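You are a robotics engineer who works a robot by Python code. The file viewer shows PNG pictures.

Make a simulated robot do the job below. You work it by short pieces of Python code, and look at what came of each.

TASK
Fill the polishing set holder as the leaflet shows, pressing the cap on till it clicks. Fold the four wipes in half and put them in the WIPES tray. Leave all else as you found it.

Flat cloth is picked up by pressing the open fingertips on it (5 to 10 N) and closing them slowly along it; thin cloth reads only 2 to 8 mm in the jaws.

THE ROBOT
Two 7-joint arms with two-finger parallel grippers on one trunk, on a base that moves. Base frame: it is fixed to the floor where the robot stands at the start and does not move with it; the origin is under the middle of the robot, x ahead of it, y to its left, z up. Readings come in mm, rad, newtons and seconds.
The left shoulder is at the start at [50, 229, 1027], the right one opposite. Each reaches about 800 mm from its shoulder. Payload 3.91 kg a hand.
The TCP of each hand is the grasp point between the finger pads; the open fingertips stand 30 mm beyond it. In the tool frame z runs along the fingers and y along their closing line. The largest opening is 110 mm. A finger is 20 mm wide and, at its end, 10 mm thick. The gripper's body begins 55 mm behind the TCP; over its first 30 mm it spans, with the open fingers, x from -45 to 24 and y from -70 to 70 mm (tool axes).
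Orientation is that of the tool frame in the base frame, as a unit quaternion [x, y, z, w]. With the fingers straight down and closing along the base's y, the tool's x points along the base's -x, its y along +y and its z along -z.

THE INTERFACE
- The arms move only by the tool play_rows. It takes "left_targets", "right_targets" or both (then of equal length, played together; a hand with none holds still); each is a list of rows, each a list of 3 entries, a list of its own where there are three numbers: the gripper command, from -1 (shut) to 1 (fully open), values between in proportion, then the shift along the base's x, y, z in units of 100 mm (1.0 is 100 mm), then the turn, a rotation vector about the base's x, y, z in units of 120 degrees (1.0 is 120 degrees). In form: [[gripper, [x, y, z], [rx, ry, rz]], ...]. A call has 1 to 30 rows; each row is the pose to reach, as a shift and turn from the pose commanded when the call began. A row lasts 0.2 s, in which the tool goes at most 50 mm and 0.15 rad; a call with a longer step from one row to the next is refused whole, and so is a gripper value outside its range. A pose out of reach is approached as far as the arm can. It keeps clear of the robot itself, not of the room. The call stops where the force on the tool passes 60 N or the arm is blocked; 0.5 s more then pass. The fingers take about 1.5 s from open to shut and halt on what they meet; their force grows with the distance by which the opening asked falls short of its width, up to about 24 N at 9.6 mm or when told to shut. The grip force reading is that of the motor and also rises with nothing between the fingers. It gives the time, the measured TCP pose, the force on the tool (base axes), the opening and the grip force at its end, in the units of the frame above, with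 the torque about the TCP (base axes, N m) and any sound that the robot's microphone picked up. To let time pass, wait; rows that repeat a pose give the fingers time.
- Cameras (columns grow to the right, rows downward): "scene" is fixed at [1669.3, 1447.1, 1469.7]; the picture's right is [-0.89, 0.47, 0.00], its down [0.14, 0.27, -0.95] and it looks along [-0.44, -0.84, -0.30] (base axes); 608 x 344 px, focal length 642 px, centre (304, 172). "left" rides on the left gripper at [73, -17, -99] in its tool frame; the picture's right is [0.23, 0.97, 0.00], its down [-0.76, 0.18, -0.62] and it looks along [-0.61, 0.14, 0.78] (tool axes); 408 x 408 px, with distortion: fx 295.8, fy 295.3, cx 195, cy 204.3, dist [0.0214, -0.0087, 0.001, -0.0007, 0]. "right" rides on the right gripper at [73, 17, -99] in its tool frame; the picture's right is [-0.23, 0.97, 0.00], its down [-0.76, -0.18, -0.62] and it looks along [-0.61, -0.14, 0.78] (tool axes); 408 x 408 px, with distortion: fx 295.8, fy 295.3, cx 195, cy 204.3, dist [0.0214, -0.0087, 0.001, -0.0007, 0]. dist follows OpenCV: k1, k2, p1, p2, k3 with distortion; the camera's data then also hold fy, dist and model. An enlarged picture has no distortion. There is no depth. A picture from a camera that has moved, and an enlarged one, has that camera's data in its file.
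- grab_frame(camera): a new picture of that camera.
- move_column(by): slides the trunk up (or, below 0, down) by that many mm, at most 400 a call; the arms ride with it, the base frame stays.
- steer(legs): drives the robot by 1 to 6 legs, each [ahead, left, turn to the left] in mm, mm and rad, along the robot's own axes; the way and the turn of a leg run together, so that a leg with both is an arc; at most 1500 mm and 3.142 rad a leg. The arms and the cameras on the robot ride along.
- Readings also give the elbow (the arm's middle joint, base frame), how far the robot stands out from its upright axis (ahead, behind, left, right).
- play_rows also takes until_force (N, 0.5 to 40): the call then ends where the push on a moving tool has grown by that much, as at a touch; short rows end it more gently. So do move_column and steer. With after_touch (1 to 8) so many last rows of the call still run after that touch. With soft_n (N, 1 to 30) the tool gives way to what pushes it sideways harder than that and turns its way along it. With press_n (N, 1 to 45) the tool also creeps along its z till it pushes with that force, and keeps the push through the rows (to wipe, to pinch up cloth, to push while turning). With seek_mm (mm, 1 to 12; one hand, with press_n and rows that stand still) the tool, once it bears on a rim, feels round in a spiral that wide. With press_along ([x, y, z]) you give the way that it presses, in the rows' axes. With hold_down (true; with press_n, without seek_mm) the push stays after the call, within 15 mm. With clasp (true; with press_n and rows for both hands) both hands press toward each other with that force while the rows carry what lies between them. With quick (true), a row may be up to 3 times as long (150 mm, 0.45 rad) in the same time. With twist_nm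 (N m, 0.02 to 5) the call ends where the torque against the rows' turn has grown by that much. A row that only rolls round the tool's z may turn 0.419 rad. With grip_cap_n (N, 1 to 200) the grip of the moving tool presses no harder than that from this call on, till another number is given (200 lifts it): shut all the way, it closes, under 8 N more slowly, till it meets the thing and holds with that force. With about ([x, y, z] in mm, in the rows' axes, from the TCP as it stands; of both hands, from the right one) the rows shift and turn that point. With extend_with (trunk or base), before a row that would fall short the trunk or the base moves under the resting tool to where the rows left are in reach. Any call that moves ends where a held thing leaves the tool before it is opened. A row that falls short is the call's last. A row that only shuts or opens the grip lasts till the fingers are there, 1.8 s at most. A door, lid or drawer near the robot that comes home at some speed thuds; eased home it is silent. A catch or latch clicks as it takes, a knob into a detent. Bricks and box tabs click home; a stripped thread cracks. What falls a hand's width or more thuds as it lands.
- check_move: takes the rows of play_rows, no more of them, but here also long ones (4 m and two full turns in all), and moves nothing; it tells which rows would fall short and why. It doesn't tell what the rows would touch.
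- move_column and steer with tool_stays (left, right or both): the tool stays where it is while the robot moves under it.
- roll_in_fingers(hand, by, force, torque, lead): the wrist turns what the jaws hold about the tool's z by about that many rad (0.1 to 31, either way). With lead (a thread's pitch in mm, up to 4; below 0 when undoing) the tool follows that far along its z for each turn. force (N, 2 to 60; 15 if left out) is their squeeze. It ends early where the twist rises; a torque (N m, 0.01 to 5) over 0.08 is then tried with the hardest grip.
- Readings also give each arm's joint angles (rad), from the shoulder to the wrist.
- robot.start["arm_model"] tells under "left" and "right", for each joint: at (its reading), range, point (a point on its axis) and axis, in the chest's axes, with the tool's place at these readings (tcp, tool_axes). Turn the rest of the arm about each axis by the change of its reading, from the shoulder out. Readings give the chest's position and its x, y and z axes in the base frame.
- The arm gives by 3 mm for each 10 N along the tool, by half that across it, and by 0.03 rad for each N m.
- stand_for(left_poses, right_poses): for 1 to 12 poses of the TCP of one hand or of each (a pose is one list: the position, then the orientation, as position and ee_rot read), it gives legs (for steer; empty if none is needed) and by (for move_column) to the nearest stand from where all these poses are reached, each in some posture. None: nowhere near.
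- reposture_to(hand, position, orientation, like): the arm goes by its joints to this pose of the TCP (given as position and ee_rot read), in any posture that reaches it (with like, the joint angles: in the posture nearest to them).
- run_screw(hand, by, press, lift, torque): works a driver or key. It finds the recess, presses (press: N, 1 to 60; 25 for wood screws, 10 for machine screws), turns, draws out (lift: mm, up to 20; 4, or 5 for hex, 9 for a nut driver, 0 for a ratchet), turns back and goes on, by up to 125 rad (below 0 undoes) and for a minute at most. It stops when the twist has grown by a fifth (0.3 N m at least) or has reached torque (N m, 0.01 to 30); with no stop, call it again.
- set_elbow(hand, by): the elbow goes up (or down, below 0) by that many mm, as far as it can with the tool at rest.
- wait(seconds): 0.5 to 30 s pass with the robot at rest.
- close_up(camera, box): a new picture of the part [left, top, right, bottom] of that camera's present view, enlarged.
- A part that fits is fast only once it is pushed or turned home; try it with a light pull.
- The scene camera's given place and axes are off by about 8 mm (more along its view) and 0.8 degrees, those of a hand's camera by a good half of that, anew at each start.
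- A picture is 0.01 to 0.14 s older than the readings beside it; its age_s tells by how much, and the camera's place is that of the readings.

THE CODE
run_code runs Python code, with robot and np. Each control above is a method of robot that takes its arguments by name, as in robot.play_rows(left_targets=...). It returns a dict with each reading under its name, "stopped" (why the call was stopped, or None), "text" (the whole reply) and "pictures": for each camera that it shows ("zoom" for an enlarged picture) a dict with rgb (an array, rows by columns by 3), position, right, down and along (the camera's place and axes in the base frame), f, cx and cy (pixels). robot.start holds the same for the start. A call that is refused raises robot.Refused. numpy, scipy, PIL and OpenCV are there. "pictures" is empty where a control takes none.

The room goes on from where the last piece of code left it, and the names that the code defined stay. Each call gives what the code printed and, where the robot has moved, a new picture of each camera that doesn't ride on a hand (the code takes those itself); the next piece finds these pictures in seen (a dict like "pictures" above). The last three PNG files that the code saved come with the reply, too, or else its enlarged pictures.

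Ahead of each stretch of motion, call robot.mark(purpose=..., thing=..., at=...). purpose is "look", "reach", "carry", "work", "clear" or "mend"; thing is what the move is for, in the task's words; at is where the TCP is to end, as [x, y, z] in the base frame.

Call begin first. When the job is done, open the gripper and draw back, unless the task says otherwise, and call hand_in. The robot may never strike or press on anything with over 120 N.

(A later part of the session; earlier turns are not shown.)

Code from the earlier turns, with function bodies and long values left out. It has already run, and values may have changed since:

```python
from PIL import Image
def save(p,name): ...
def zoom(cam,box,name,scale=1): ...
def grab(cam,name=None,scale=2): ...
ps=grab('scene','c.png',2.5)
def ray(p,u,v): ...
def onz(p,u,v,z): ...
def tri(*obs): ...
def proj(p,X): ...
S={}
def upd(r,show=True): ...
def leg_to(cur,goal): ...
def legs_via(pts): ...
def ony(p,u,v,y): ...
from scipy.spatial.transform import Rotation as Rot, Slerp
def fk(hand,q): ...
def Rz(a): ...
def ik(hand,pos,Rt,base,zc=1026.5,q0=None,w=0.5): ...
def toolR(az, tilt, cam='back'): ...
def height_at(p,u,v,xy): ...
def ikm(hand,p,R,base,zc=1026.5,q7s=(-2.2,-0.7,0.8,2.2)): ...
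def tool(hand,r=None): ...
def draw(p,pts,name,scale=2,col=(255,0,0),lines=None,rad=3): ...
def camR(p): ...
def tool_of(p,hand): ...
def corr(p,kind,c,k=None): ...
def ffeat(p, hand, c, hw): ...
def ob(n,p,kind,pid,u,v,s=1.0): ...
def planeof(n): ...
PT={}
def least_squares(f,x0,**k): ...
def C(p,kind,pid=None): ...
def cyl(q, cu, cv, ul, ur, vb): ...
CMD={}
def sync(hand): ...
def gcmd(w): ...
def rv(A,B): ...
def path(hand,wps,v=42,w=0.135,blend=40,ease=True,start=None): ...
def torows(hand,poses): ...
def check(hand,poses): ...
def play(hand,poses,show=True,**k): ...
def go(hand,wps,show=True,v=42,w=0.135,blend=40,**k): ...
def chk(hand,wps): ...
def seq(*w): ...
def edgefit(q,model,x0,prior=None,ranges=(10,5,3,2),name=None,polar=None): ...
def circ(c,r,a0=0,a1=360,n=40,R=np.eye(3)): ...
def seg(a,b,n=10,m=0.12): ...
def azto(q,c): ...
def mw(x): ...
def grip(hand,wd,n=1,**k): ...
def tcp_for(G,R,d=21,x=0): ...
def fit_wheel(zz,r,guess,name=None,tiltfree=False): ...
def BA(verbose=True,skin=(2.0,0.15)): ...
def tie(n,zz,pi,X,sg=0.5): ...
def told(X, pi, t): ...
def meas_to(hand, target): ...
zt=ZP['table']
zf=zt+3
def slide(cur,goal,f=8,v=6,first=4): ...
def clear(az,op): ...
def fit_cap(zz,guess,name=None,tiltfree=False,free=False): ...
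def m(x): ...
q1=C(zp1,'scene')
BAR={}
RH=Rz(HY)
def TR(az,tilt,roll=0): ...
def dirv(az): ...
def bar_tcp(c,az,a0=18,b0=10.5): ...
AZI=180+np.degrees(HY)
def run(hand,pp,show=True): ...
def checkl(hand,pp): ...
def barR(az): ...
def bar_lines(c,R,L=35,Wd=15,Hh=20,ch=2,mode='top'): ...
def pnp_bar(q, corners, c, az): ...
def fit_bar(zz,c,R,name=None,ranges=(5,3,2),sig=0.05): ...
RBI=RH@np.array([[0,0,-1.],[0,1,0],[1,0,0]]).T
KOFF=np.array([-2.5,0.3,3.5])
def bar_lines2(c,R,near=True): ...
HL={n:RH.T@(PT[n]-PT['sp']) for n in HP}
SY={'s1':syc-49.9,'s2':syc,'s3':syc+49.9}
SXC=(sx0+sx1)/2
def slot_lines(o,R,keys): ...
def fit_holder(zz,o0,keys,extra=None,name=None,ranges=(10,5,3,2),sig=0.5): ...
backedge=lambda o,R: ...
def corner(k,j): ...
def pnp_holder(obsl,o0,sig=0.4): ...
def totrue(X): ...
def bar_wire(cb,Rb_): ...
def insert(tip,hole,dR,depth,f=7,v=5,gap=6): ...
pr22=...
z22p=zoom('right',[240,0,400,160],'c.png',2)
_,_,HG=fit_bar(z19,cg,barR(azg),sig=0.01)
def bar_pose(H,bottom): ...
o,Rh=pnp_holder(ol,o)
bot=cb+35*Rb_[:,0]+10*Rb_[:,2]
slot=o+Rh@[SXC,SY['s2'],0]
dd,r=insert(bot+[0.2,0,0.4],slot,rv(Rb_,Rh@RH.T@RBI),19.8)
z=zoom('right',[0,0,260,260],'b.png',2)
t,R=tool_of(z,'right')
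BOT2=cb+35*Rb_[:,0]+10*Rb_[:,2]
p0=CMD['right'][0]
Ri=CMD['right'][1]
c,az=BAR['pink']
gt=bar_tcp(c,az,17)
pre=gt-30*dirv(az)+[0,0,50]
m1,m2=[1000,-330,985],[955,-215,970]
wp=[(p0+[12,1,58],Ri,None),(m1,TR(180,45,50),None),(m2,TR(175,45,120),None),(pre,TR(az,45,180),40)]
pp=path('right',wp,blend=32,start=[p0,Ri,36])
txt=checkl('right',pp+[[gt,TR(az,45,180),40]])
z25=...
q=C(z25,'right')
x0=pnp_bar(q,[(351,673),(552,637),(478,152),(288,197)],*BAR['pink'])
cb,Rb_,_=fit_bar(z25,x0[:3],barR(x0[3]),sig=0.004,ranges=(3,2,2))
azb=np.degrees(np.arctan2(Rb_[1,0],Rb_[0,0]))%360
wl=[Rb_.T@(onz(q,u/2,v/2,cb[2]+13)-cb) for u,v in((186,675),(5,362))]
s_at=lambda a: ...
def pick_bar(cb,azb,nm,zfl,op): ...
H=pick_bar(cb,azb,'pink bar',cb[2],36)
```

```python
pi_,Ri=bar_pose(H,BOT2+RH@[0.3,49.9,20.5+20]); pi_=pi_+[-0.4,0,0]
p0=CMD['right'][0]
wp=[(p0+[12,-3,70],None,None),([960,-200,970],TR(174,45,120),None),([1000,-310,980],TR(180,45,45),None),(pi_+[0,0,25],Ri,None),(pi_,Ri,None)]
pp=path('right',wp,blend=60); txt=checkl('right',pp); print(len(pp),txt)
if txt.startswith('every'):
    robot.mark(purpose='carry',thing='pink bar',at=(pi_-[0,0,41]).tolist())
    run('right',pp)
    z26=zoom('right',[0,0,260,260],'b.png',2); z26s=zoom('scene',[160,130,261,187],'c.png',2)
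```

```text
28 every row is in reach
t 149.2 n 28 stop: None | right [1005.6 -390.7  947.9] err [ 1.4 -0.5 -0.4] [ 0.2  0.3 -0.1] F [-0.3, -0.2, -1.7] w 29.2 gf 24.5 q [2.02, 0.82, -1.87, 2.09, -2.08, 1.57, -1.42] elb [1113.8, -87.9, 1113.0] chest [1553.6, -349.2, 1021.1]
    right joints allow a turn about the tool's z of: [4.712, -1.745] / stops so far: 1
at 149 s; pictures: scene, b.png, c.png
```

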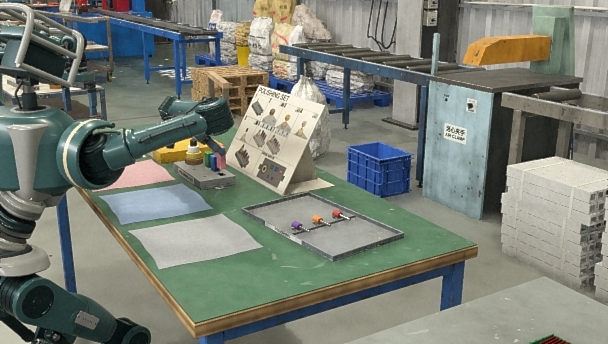

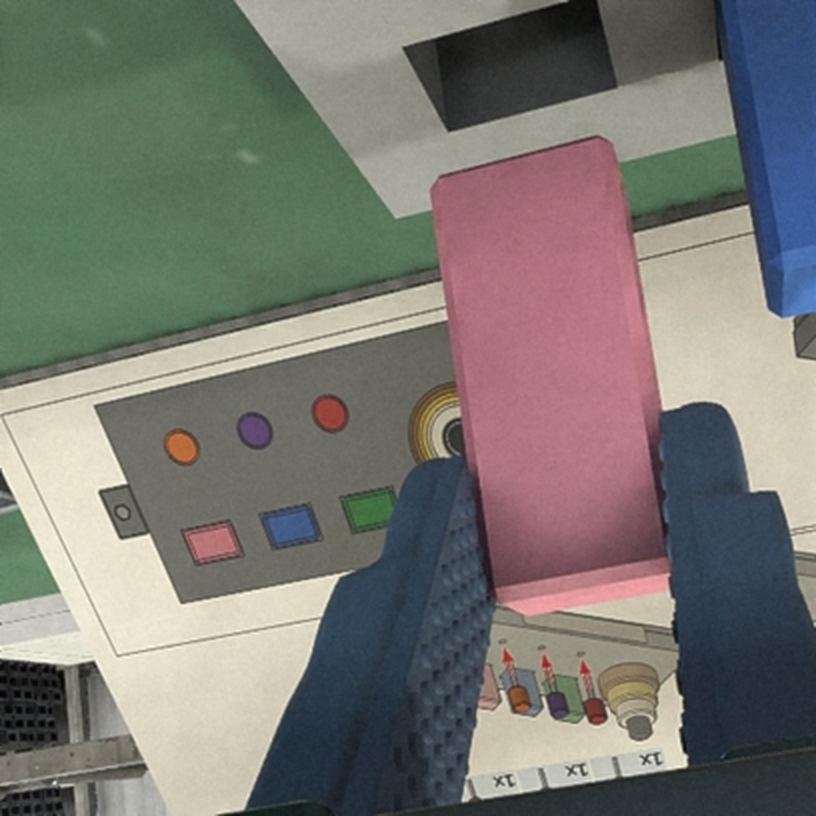

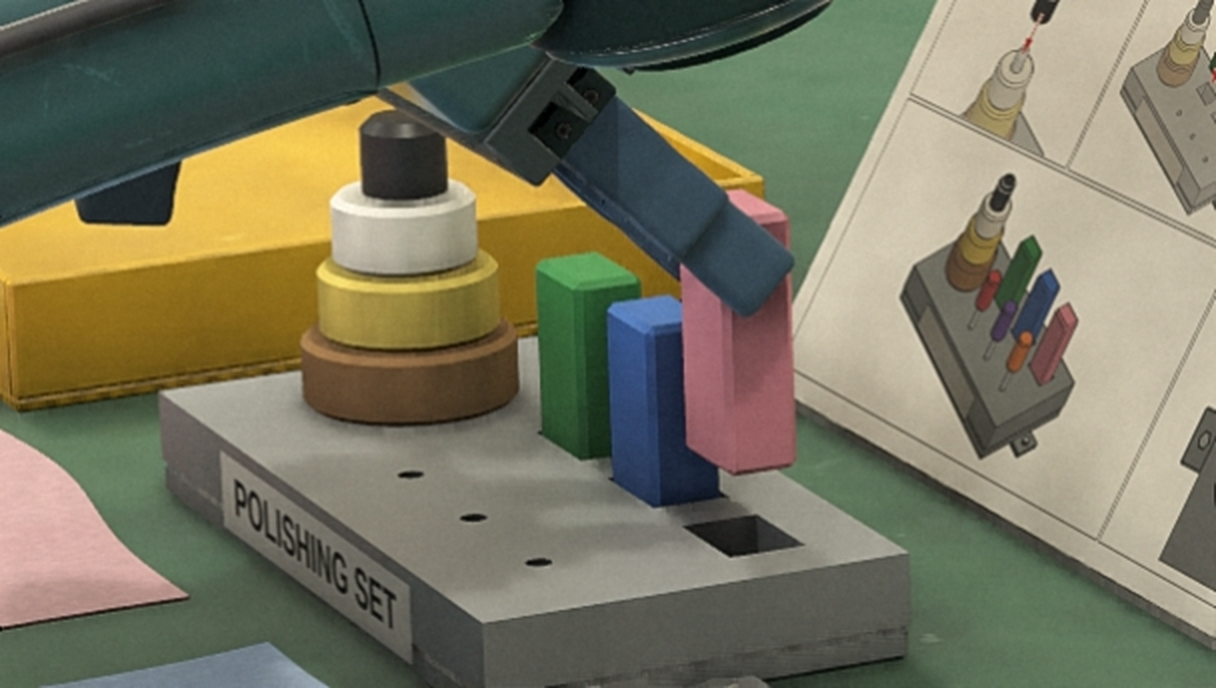

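```python
t,R=tool_of(z26,'right'); cb=t+R@H[0]; Rb_=R@H[1]
ol=[(z26,corner(k[:2],k[2]),uv) for k,uv in dict(s3d=(401,47),s3c=(448,132),s3b=(617,88)).items()]+[(z26,HL['cBR'],(396,218))]
o,Rh=pnp_holder(ol,o,sig=0.2)
bot=cb+35*Rb_[:,0]+10*Rb_[:,2]; slot=o+Rh@[SXC,SY['s3'],0]
print('bottom',bot,'slot',slot,'turn needed',np.degrees(rv(Rb_,Rh@RH.T@RBI)).round(2).tolist())
wr=np.concatenate([proj(C(z26s,'scene'),L)*2 for L in bar_wire(cb,Rb_)[:8]]); print('scene cols at bottom',wr[1::2,0].min(),wr[1::2,0].max(),'seen 687 796')
if np.linalg.norm((bot-slot)[:2])<2.5:
    dx=((wr[1::2,0].min()+wr[1::2,0].max())/2-741.5)*0.27; print('dx',dx)
    dd,r=insert(bot+[np.clip(dx,-1,1)*0.7,0,0.3],slot,rv(Rb_,Rh@RH.T@RBI)*0.5,19.8)
    z27=zoom('right',[0,0,260,260],'b.png',2)
q=C(z22p,'right'); f0=826.4
hd=[onz(q,u/2,v/2,f0+11) for u,v in((133,669),(345,662),(686,640),(240,583),(240,745))]; print('orange',hd)
print('red',[onz(q,u/2,v/2,f0+11) for u,v in((126,150),(320,132),(654,97),(220,52),(220,228))])
for h in(5,6,7,8): print(h,[onz(q,u/2,v/2,f0+h) for u,v in((197,754),(258,752),(258,782),(197,784))],[onz(q,u/2,v/2,f0) for u,v in((191,794),(252,792))])
print(height_at(q,186/2,265/2,onz(q,179/2,290/2,f0))-f0, height_at(q1,518/2,515/2,onz(q1,520/2,537/2,zf))-zf)
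```

```text
res [ 0.4  0.3 -0.6 -0.3 -0.  -0.5  0.2  0.5 -0.4 -0.  -0.2] rot [-0.08, -0.01, -0.04] offset [0.  1.9 3.6]
bottom [ 983.6 -391.1  874.7] slot [ 985.6 -391.4  855.2] turn needed [-0.24, -0.12, 0.14]
scene cols at bottom 693.4995148818036 803.286176839831 seen 687 796
dx 1.8610683824206604
t 151.2 n 10 stop: stopped in row 8 (right hand): the force on the tool changed by as much as was asked; the commanded pose now lies on the row's line, as far along as the tool got | right [1006.8 -390.8  926.7] err [ 1.5 -0.5 20. ] [ 0.2  0.3 -0.3] F [-0.7, 0.3, -0.7] w 29.2 gf 23.8 q [1.97, 0.82, -1.89, 2.11, -2.13, 1.55, -1.38] elb [1111.2, -90.1, 1103.0] chest [1553.7, -349.2, 1020.9]
    right joints allow a turn about the tool's z of: [4.712, -1.745] / stops so far: 1 / stopped in row 8 (right hand): the force on the tool changed by as much as was asked; the commanded pose now lies on the row's line, as far along as the tool got
depth 1.4
orange [array([885. ,  39.1, 837.4]), array([881.2,  64.4, 837.4]), array([874.2, 102.7, 837.4]), array([872.5,  50.5, 837.4]), array([893.1,  53.5, 837.4])]
red [array([816.2,  27.9, 837.4]), array([812.5,  51.9, 837.4]), array([806. ,  90.9, 837.4]), array([802.2,  37.9, 837.4]), array([826.1,  41.3, 837.4])]
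5 [array([893.1,  48.9, 831.4]), array([892. ,  56.4, 831.4]), array([895.8,  56.9, 831.4]), array([897. ,  49.5, 831.4])] [array([897.1,  49.2, 826.4]), array([895.9,  56.9, 826.4])]
6 [array([893.4,  48.8, 832.4]), array([892.3,  56.3, 832.4]), array([896.1,  56.8, 832.4]), array([897.3,  49.4, 832.4])] [array([897.1,  49.2, 826.4]), array([895.9,  56.9, 826.4])]
7 [array([893.7,  48.8, 833.4]), array([892.6,  56.2, 833.4]), array([896.4,  56.7, 833.4]), array([897.6,  49.3, 833.4])] [array([897.1,  49.2, 826.4]), array([895.9,  56.9, 826.4])]
8 [array([894. ,  48.7, 834.4]), array([892.9,  56.1, 834.4]), array([896.7,  56.6, 834.4]), array([897.9,  49.3, 834.4])] [array([897.1,  49.2, 826.4]), array([895.9,  56.9, 826.4])]
5.781957031760044 5.124487868715505
at 151 s; pictures: scene, b.png
```

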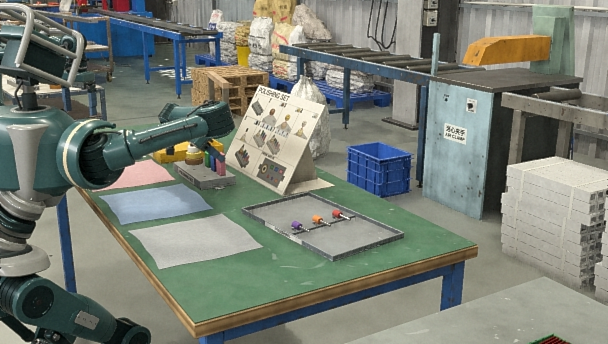

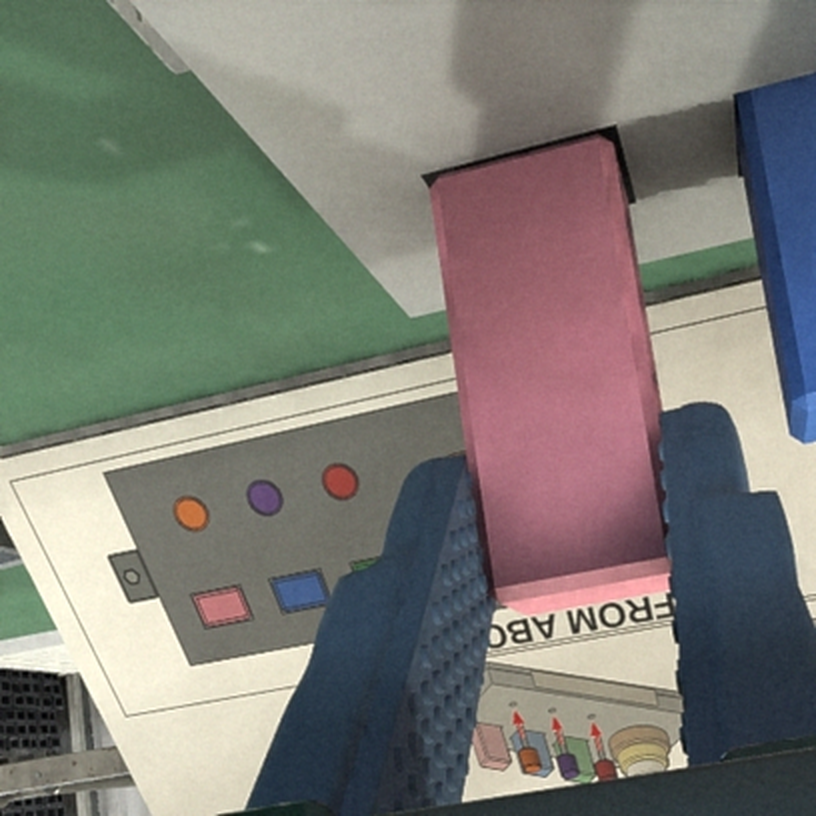

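```python
z27s=zoom('scene',[160,130,261,187],'c.png',2)
qs=C(z27s,'scene')
cbt=PT['sp']+RH@[SXC,SY['s3'],0]-35*RBI[:,0]-10*RBI[:,2]
W_=[np.array([cbt+RBI@[-33,s,b],cbt+RBI@[33,s,b]]) for s,b in((13,20),(-13,20),(13,0),(-13,0),(15,18),(-15,18),(15,2),(-15,2))]
wr=np.concatenate([proj(qs,L)*2 for L in W_]); print('centred would be',wr[1::2,0].min(),wr[1::2,0].max(),wr[1::2,1].mean())
im=Image.open('c.png').crop((640,440,860,600)).resize((1100,800),Image.LANCZOS); im.save('c.png')
```

```text
centred would be 688.6948060023672 798.3378212792621 528.1162704626686
at 151 s; pictures: c.png
```

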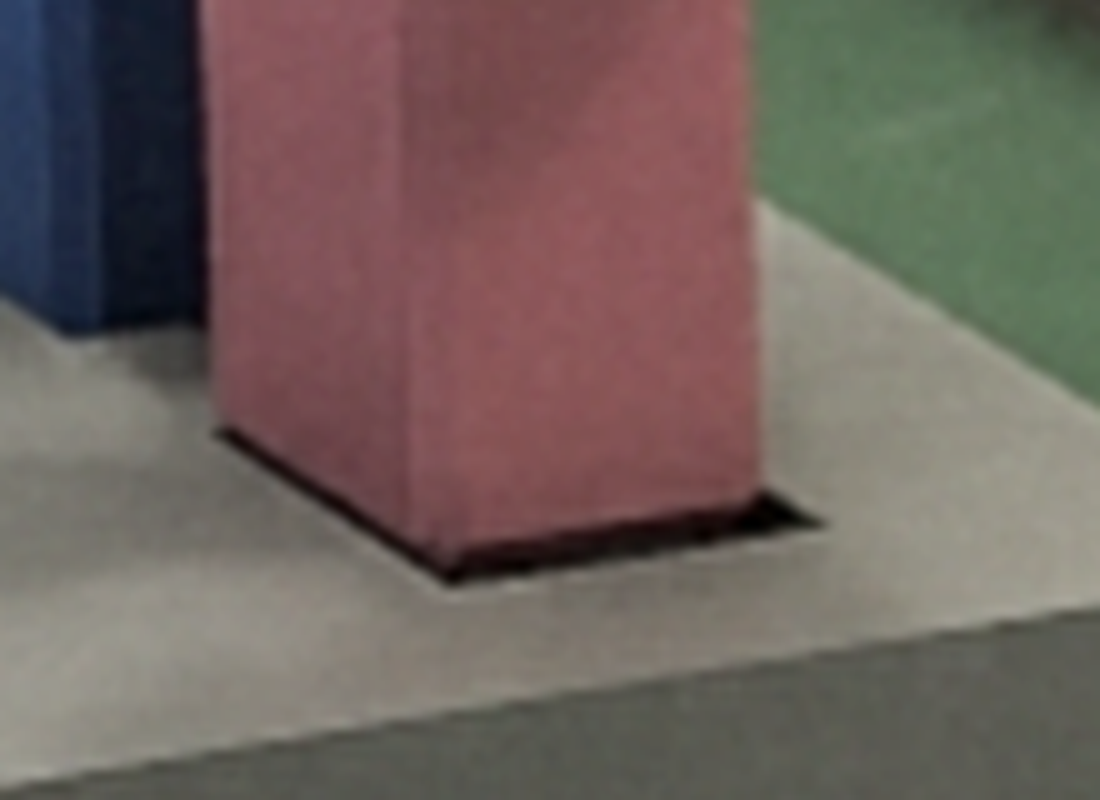

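```python
robot.mark(purpose='mend',thing='pink bar',at=(tool('right')[0]+[-1.5,0,-20]).tolist())
p,R,g=CMD['right']; t0,_=tool('right')
pp=[[p+[-0.8,0,0.4],R,g],[p+[-1.5,0,0.2],R,g]]+[[p+[-1.5,0,-d_],R,g] for d_ in(1,4,9,14,18,21,22)]
r=play('right',pp,until_force=7); print(tool('right')[0]-t0)
z27=zoom('right',[0,0,260,260],'b.png',2); z27s=zoom('scene',[160,130,261,187],'c.png',2)
```

```text
t 153.2 n 9 stop: None | right [1005.5 -391.5  906.7] err [ 0.2 -0.7  2. ] [-0.1  0.1  0. ] F [-0.7, 0.8, 2.2] w 29.2 gf 23.8 q [1.93, 0.81, -1.92, 2.11, -2.18, 1.53, -1.34] elb [1107.1, -92.7, 1094.8] chest [1553.9, -349.1, 1021.2]
    right joints allow a turn about the tool's z of: [4.887, -1.92] / stops so far: 1
[ -1.3  -0.7 -20. ]
at 153 s; pictures: scene, b.png, c.png
```

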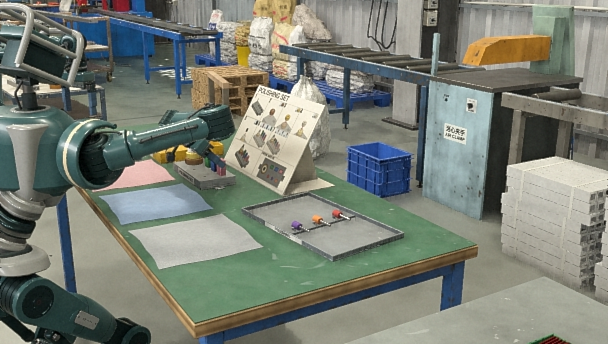

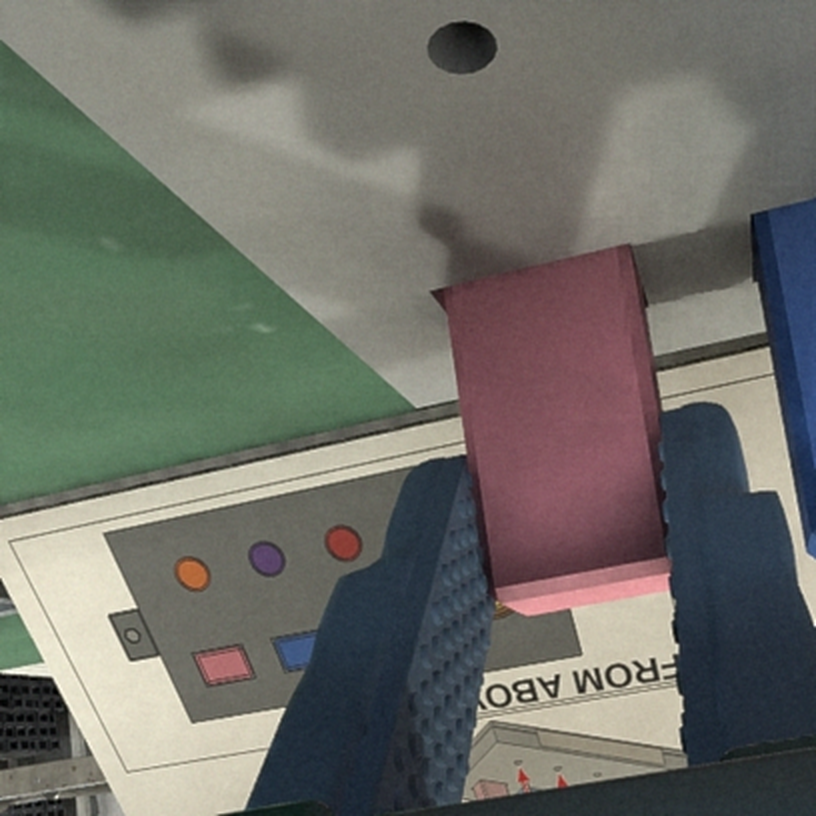

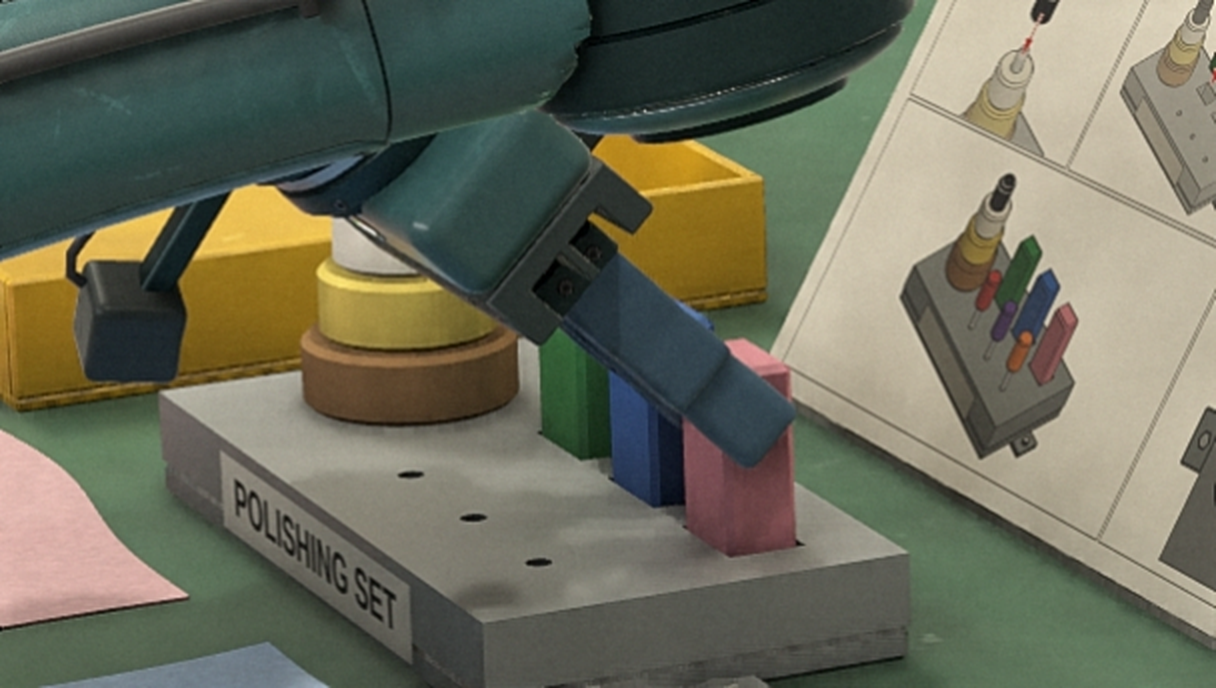

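```python
qsc=C(ps,'scene')
LB=[onz(qsc,558/2.5,408/2.5,zt+6),onz(qsc,708/2.5,486/2.5,zt+6)]; le=(LB[1]-LB[0]); le/=np.linalg.norm(le)
def onplane(q,u,v,P0,n): o,d=ray(q,u,v); return o+d*((P0-o)@n)/(d@n)
LT=[onplane(qsc,648/2.5,211/2.5,LB[0],le),onplane(qsc,812/2.5,262/2.5,LB[1],le)]; print(LB,LT)
LP=np.array([(LB[0]*(1-a)+LB[1]*a)*(1-b)+(LT[0]*(1-a)+LT[1]*a)*b for a in np.linspace(0,1,42) for b in np.linspace(0,1,34)])
TOOLPTS=[([0,0,-190],58),([0,0,-145],46),([85,19,-108],26),([-35,0,-95],25)]+[([x,y,z],4) for x in(-24,24) for y in(-68,68) for z in(-57,-110)]+[([0,0,15],28),([28,0,60],14)]
def leaf_clear(pp):
    best=(1e9,)
    for i,(p,R,g) in enumerate(pp):
        for k,(c,r_) in enumerate(TOOLPTS):
            d=np.linalg.norm(LP-(p+R@np.array(c,float)),axis=1).min()-r_
            if d<best[0]: best=(round(d),i,k)
    return best
PTS={'red':(np.array([816.3,27.6,837.4]),99.4),'orange':(np.array([885.2,38.8,837.4]),99.6),'purple':(np.array([954.3,50.5,837.4]),99.6)}
def pt_tcp(top,az,ac=22.7,hc=3.3):
    tip=top+dirv(az)*(ac+7.07)+[0,0,hc+7.07-11]; return tip-30*TR(az,45,180)[:,2]
t,_=tool('right'); CMD['right']=[t+[-0.5,0,-1.5],Ri,0.]
p0=CMD['right'][0]
top,az=PTS['red']; gt=pt_tcp(top,az); pre=gt-22*dirv(az)+[0,0,52]; print(gt,pre)
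wp=[(p0+[12,1,60],Ri,None),([985,-270,985],TR(165,42,55),None),([915,-110,970],TR(135,40,125),None),(pre,TR(az,45,180),36)]
pp=path('right',wp,blend=34,start=[p0,Ri,36]); print(len(pp),leaf_clear(pp+[[gt,TR(az,45,180),36]])); print(checkl('right',pp+[[gt,TR(az,45,180),36]]))
ins=PT['r1']+KOFF+RH@[20,0,78]
B=[(gt+[5,-5,65],None,0),([915,-110,970],TR(135,40,125),0),([1010,-300,975],TR(168,43,45),0),(ins+[0,20,35],TR(AZI,45),0),(ins,None,0),(ins-[0,0,40],None,0)]
seq(*[(a,b,0) for a,b,_ in wp],(gt,None,0),*B)
```

```text
[array([ 910. , -577.7,  829.9]), array([ 868.8, -186.9,  829.9])] [array([ 761.3, -593.3, 1093.5]), array([ 720.5, -202.6, 1087.8])]
[814.9  36.  858. ] [818.5  14.3 910. ]
34 (54, 34, 0)
every row is in reach
every row is in reach
at 153 s; pictures: scene
```

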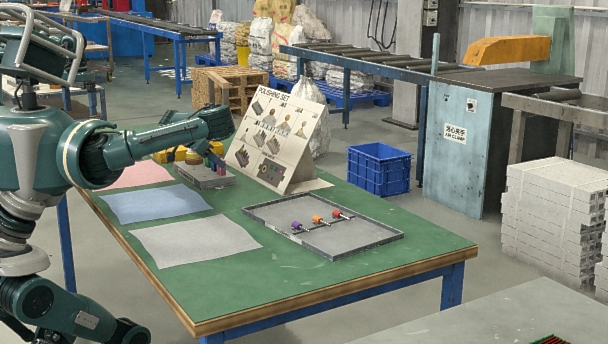

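```python
robot.mark(purpose='clear',thing='pink bar',at=(p0+[12,1,60]).tolist())
grip('right',36.,show=False)
robot.mark(purpose='reach',thing='red point',at=gt.tolist())
run('right',pp)
z28=zoom('right',[105,20,255,170],'a.png',2); z28s=zoom('scene',[280,178,381,235],'c.png',2)
def fingers(hand='right',z=None):
    t,R=tool(hand) if z is None else tool_of(z,hand); w=S[hand+'_gripper_width']/2
    return [[t+R@np.array([x,s*w,zz]) for x,zz in((10,-40),(10,30),(-10,30),(-10,-40))] for s in(1,-1)]
draw(C(z28s,'scene'),[],'c.png',lines=fingers('right',z28))
```

```text
t 162.0 n 17 stop: None | right [819.3  15.6 909. ] err [ 0.8  1.3 -1. ] [-0.1  0.2 -0.1] F [-0.4, 0.9, 0.3] w 36.2 gf 0.1 q [1.68, 1.08, -1.68, 0.95, -2.3, 1.74, 1.71] elb [1126.8, -22.9, 1036.1] chest [1553.6, -349.0, 1020.2]
    right joints allow a turn about the tool's z of: [1.396, -4.712] / stops so far: 1
at 162 s; pictures: scene, a.png, c.png
```

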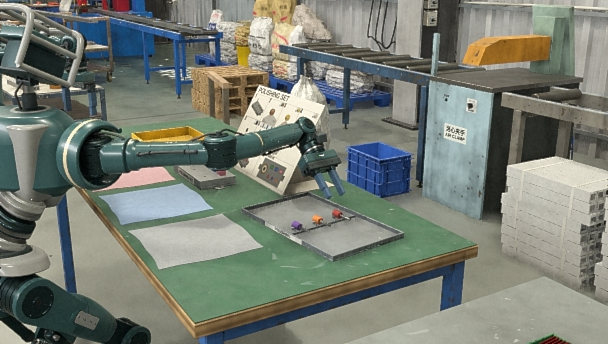

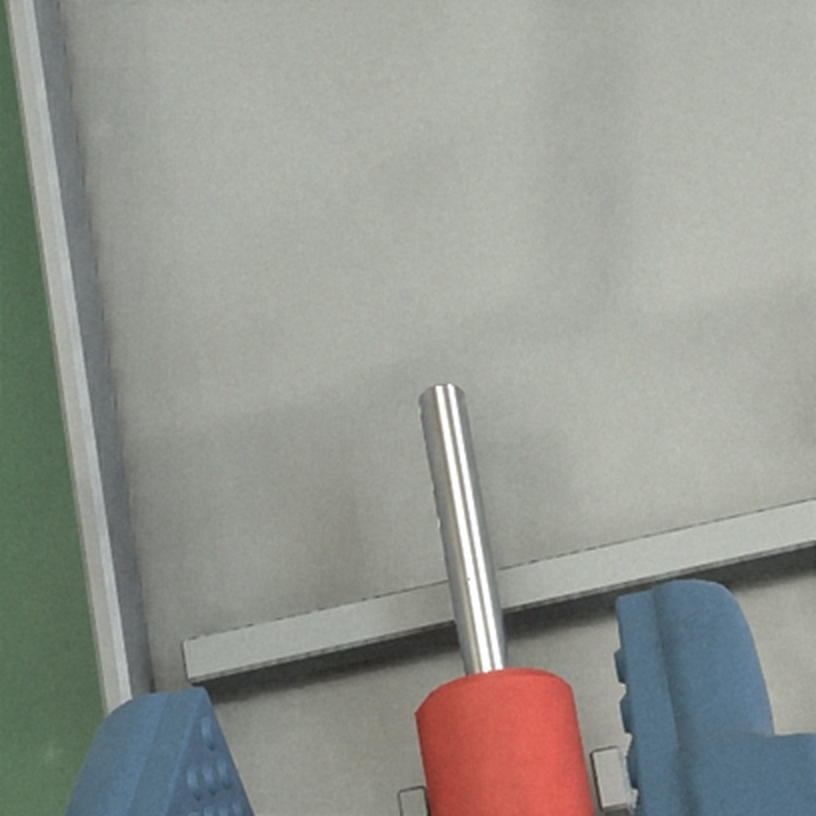

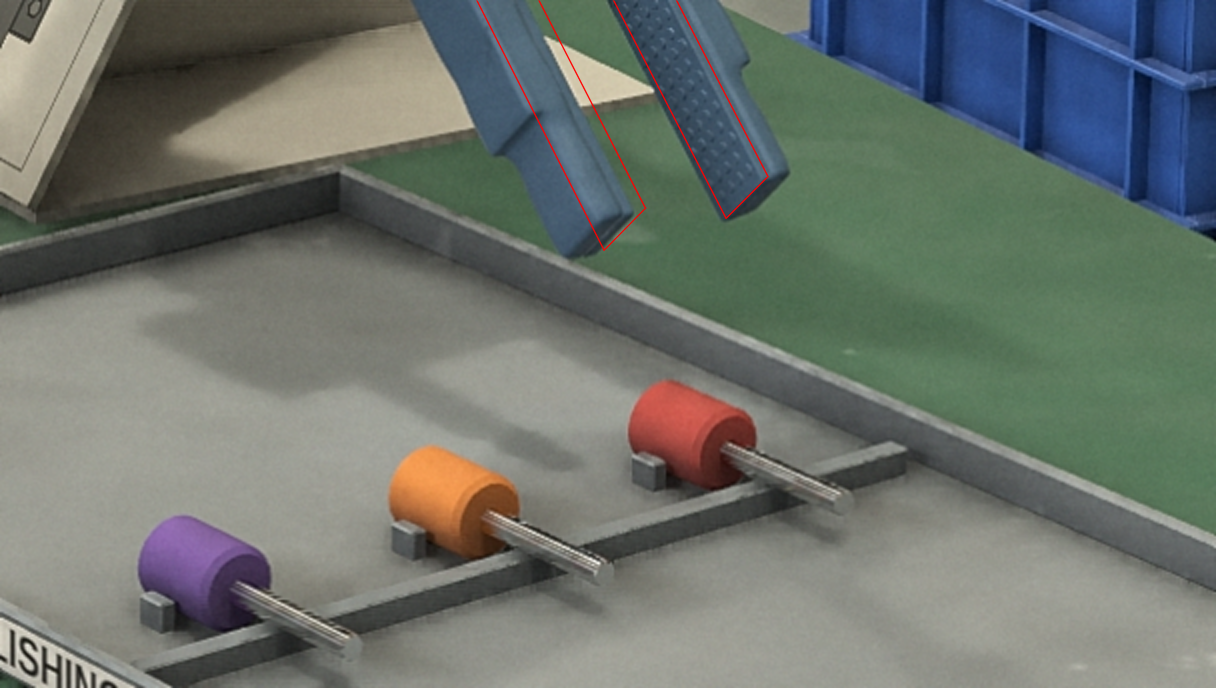

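```python
z28=zoom('right',[125,75,255,205],'a.png',2)
PD=np.array([26.,2.,65.,3.])  # head length, chamfer, total length, shank radius
def pt_lines(q,top,ax,PD_,parts='all'):
    Lh,ch,Lt,rs=PD_; cam=np.asarray(q['position']); out=[]
    w=cam-top; w=w-ax*(w@ax); D=np.linalg.norm(w); w/=D; s=np.cross(ax,w)
    def sil(r,sg): ca=r/D; return r*(ca*w+sg*np.sqrt(1-ca*ca)*s)
    Rm=np.stack([w,s,ax],1)
    for sg in(1,-1):
        out.append(seg(top+ax*(Lh+3)+sil(rs,sg),top+ax*Lt+sil(rs,sg),14,0.06))
        if parts=='all': out.append(seg(top+ax*ch+sil(10.97,sg),top+ax*(Lh-ch)+sil(10.97,sg),10,0.1))
    out.append(circ(top+ax*Lt,rs,-45,45,7,Rm))
    out.append(circ(top+ax*(Lh-ch),10.97,-55,55,14,Rm)); out.append(circ(top+ax*ch,10.97,-55,55,14,Rm))
    out.append(circ(top,10.97-ch,-55,55,12,Rm))
    return out
q=C(z28,'right'); top,az=PTS['red']
draw(q,[],'a.png',lines=pt_lines(q,top,dirv(az),PD))
```

```text
at 162 s; pictures: a.png
```

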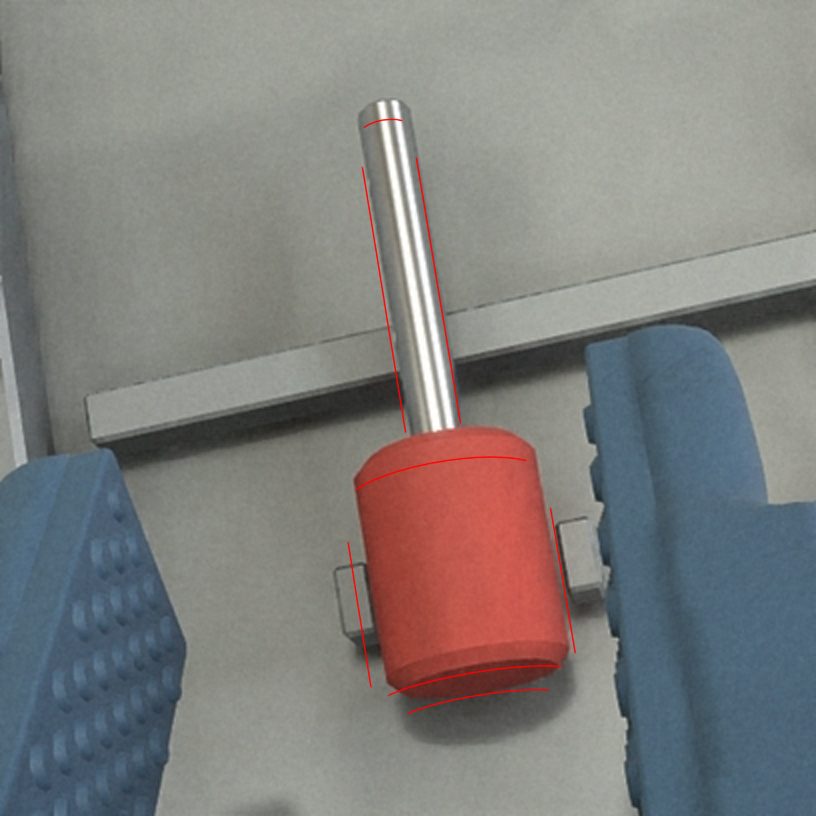

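```python
def pt_lines(q,top,ax,PD_,parts='all'):
    Lh,ch,Lt,rs,rh=PD_; cam=np.asarray(q['position']); out=[]
    w=cam-top; w=w-ax*(w@ax); D=np.linalg.norm(w); w/=D; s=np.cross(ax,w)
    def sil(r,sg): ca=r/D; return r*(ca*w+sg*np.sqrt(1-ca*ca)*s)
    Rm=np.stack([w,s,ax],1)
    for sg in(1,-1):
        out.append(seg(top+ax*(Lh+6)+sil(rs,sg),top+ax*Lt+sil(rs,sg),12,0.1))
        if parts=='all': out.append(seg(top+ax*ch+sil(rh,sg),top+ax*(Lh-ch)+sil(rh,sg),10,0.1))
    out.append(circ(top+ax*Lt,rs-0.6,-45,45,7,Rm))
    out.append(circ(top+ax*Lh,rh-ch,-60,60,14,Rm)); out.append(circ(top+ax*ch,rh,-55,55,14,Rm))
    out.append(circ(top,rh-ch,-55,55,12,Rm)); out.append(circ(top,rh-ch,125,235,12,Rm))
    return out
qs=C(z28s,'scene')
Xt,e=tri((q,386/2,104/2),(qs,843/2,502/2)); print('tip',Xt,e)
top0=onz(q,481/2,678/2,836.6); tip0=onz(q,385/2,103/2,836.6); print(top0,tip0,np.linalg.norm(top0-tip0))
az0=np.degrees(np.arctan2(*(tip0-top0)[1::-1]))
x=edgefit(q,lambda x:pt_lines(q,np.array([x[0],x[1],836.6]),dirv(x[2]),x[3:]),[*top0[:2],az0,26,1.5,66,3,10],prior=lambda x:(x[3:]-[26,1.5,66,3,10])/1.,ranges=(4,3,2,2),name='a.png')
```

```text
tip [806.7  94.7 836.8] [1.1048772693471758, 1.104877269347261]
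[816.3  31.1 836.6] [805.6  95.6 836.6] 65.32842556369415
fit [816.29, 31.0, 99.74, 26.22, 1.53, 65.72, 3.0, 9.94] n 88 / 105 med 0.06
at 162 s; pictures: a.png
```

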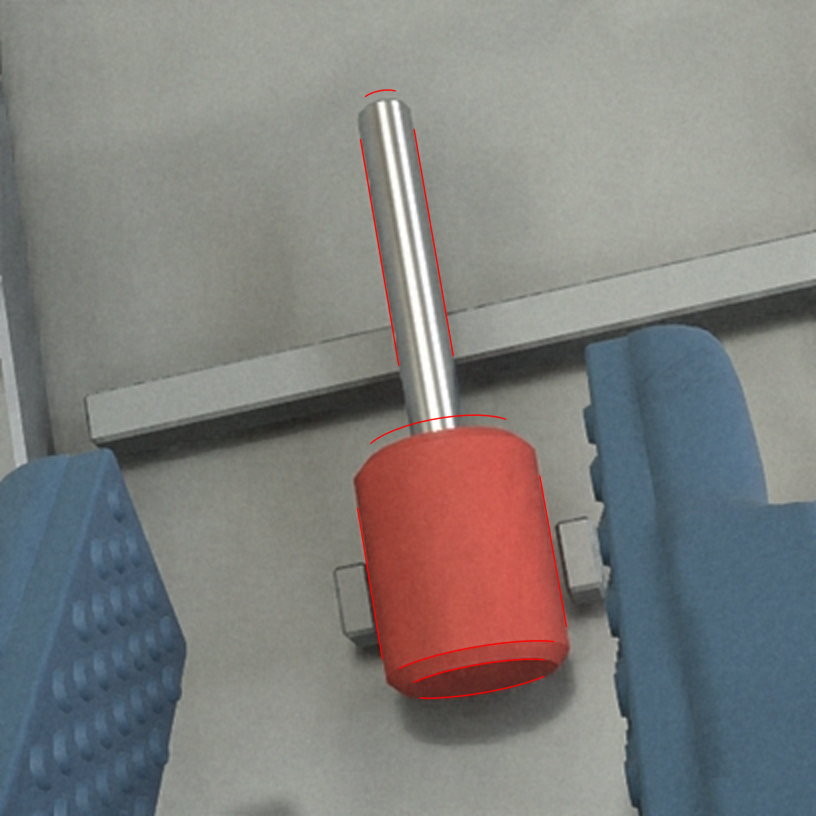

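```python
x=edgefit(q,lambda x:pt_lines(q,np.array([x[0],x[1],836.6]),dirv(x[2]),x[3:]),[x[0],x[1],x[2],25,1.5,64.8,3,10],prior=lambda x:(x[3:]-[25,1.5,65,3,10])/1.,ranges=(3,2,2))
PD=np.array([25,1.5,65,3,10.]); top=np.array([x[0],x[1],836.6]); az=x[2]; Rp=barR(az)
print('chocks',[Rp.T@(onz(q,u/2,v/2,826.6+6)-top) for u,v in((558,522),(586,517),(569,592),(336,568),(364,563),(346,637))])
print('rail',[Rp.T@(onz(q,u/2,v/2,826.6+7)-top) for u,v in((460,357),(450,314))], 'rail h',height_at(qs,905/2,452/2,onz(qs,905/2,472/2,zf))-zf,'chock h',height_at(qs,648/2,465/2,onz(qs,649/2,491/2,zf))-zf,height_at(qs,157/2,606/2,onz(qs,158/2,633/2,zf))-zf)
```

```text
fit [816.23, 30.99, 99.67, 24.92, 1.53, 64.47, 2.98, 9.98] n 103 / 105 med 0.1
chocks [array([ 16.1, -10.8,  -4. ]), array([ 16.1, -13.9,  -4. ]), array([  8.3, -10.7,  -4. ]), array([16.1, 14.2, -4. ]), array([16., 11., -4.]), array([ 8.2, 14.3, -4. ])]
rail [array([36.3, -3.4, -3. ]), array([41.4, -3.2, -3. ])] rail h 4.884021529496067 chock h 6.306097573755892 6.288323038949784
at 162 s; pictures: none, as the robot has not moved
```

```python
def pt_tcp(top,az,ac=22.0,hc=2.9):
    tip=top+dirv(az)*(ac+7.07)+[0,0,hc+7.07-10]; return tip-30*TR(az,45,180)[:,2]
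def fit_pt_hand(z,top,ax,name=None,sig=0.01,ranges=(4,3,2)):
    q=C(z,'right'); n1=np.cross(ax,[0.3,0.5,0.8]); n1/=np.linalg.norm(n1); n2=np.cross(ax,n1)
    axf=lambda x:(ax+x[3]*n1+x[4]*n2)/np.linalg.norm(ax+x[3]*n1+x[4]*n2)
    x=edgefit(q,lambda x:pt_lines(q,x[:3],axf(x),PD,'nohead'),[*top,0,0],prior=lambda x:np.r_[x[3:]/sig,(x[:3]-top)/1.5],ranges=ranges,name=name)
    t,R=tool_of(z,'right'); Hh=(R.T@(x[:3]-t),R.T@axf(x)); print(' top in tool',Hh[0],'axis',Hh[1].round(3).tolist()); return Hh
def pick_pt(top,az,nm,z):
    Rg=TR(az,45,180); gt=pt_tcp(top,az); tg=gt+CMD['right'][0]-tool_of(z,'right')[0]
    pp=path('right',[(tg-8*dirv(az)+[0,0,26],Rg,None),(tg,None,None)],v=20,blend=12); pp+=[[tg,Rg,0.]]
    txt=check('right',pp); print(txt)
    if not txt.startswith('every'): return None
    robot.mark(purpose='reach',thing=nm,at=gt.tolist())
    play('right',pp)
    z=zoom('right',[85,30,275,220],'b.png',2); t,R=tool_of(z,'right'); print('hand vs aim',t-gt)
    tp=top-R[:,1]*((top-t)@R[:,1]-0.1); ax=dirv(az)-R[:,1]*(dirv(az)@R[:,1])
    return z,fit_pt_hand(z,tp,ax,'b.png')
z29,HPt=pick_pt(top,az,'red point',z28)
zs=zoom('scene',[290,190,391,247],'c.png',2)
```

```text
every row is in reach
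t 163.9 n 5 stop: None | right [815.1  37.8 857.7] err [ 0.4  0.6 -1.2] [-0. -0. -0.] F [-0.5, 1.1, 0.1] w 18.2 gf 23.8 q [1.57, 1.08, -1.68, 0.89, -2.28, 1.61, 1.74] elb [1127.9, -21.0, 1018.0] chest [1553.6, -349.0, 1020.2]
    right joints allow a turn about the tool's z of: [1.222, -4.712] / stops so far: 1
hand vs aim [-0.4 -0.7 -0.4]
fit [815.56, 31.06, 836.15, -0.0, 0.01] n 62 / 85 med 0.07
 top in tool [-20.   -0.1  10.1] axis [0.701, -0.005, 0.713]
at 164 s; pictures: scene, b.png, c.png
```

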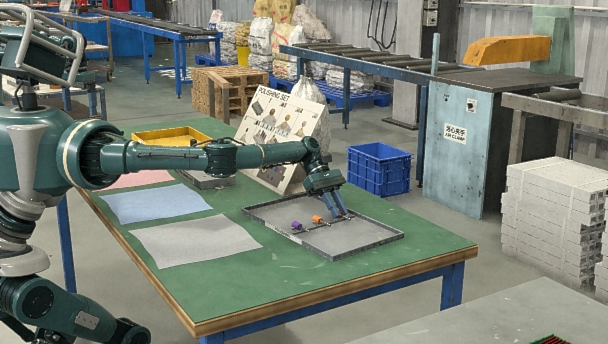

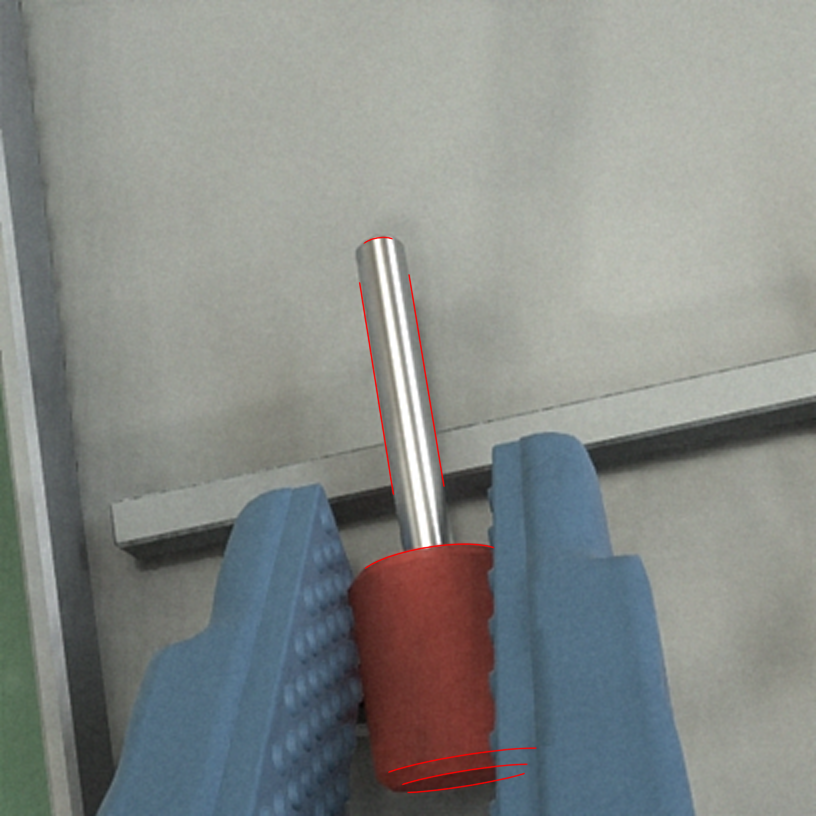

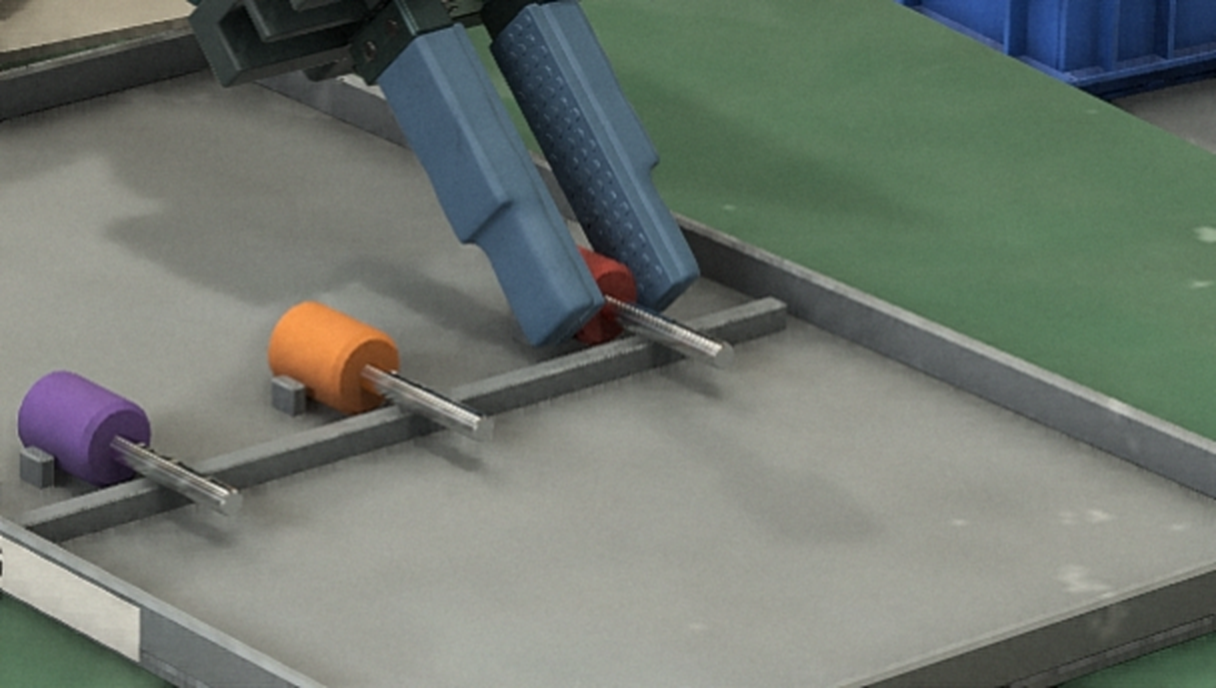

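```python
def pt_pose(Hh,tip,Rref):
    ax=Rref@Hh[1]; v=np.cross(ax,[0,0,-1.]); Rt=Rot.from_rotvec(v).as_matrix()@Rref
    return np.asarray(tip)-Rt@(Hh[0]+65*Hh[1]),Rt
KOFF=np.array([-2.4,2.0,3.0])
pi_,Ri=pt_pose(HPt,PT['r1']+KOFF+[0,0,14],TR(AZI,45)); print(pi_)
p0=CMD['right'][0]
wp=[(p0+[3,-3,68],None,None),([920,-110,972],TR(135,40,125),None),([1025,-295,985],TR(170,43,42),None),(pi_+[0,8,40],Ri,None),(pi_,Ri,None)]
pp=path('right',wp,blend=55); txt=checkl('right',pp); print(len(pp),txt,leaf_clear(pp))
tips=np.array([p+R@(HPt[0]+65*HPt[1]) for p,R,g in pp]); print(tips[-12:].round())
if txt.startswith('every'):
    robot.mark(purpose='carry',thing='red point',at=(pi_-[0,0,34]).tolist())
    run('right',pp)
    z30=zoom('right',[0,0,260,260],'b.png',2); z30s=zoom('scene',[160,130,261,187],'c.png',2)
```

```text
[1065.2 -482.   926.7]
35 every row is in reach (62, 0, 0)
[[ 967. -268.  933.]
 [ 977. -283.  932.]
 [ 987. -299.  930.]
 [ 996. -316.  929.]
 [1005. -335.  926.]
 [1012. -357.  924.]
 [1019. -382.  920.]
 [1026. -406.  917.]
 [1032. -431.  914.]
 [1039. -455.  908.]
 [1044. -479.  887.]
 [1044. -483.  869.]]
t 171.9 n 17 stop: None | right [1065.9 -481.5  926.1] err [ 0.7  0.5 -0.6] [-0.4  0.  -0. ] F [-0.4, 0.3, -1.3] w 18.2 gf 24.3 q [1.93, 0.48, -1.83, 2.0, -2.04, 1.65, -1.17] elb [1104.0, -193.9, 1117.0] chest [1553.6, -349.0, 1021.0]
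    right joints allow a turn about the tool's z of: [4.363, -1.92] / stops so far: 1
at 172 s; pictures: scene, b.png, c.png
```

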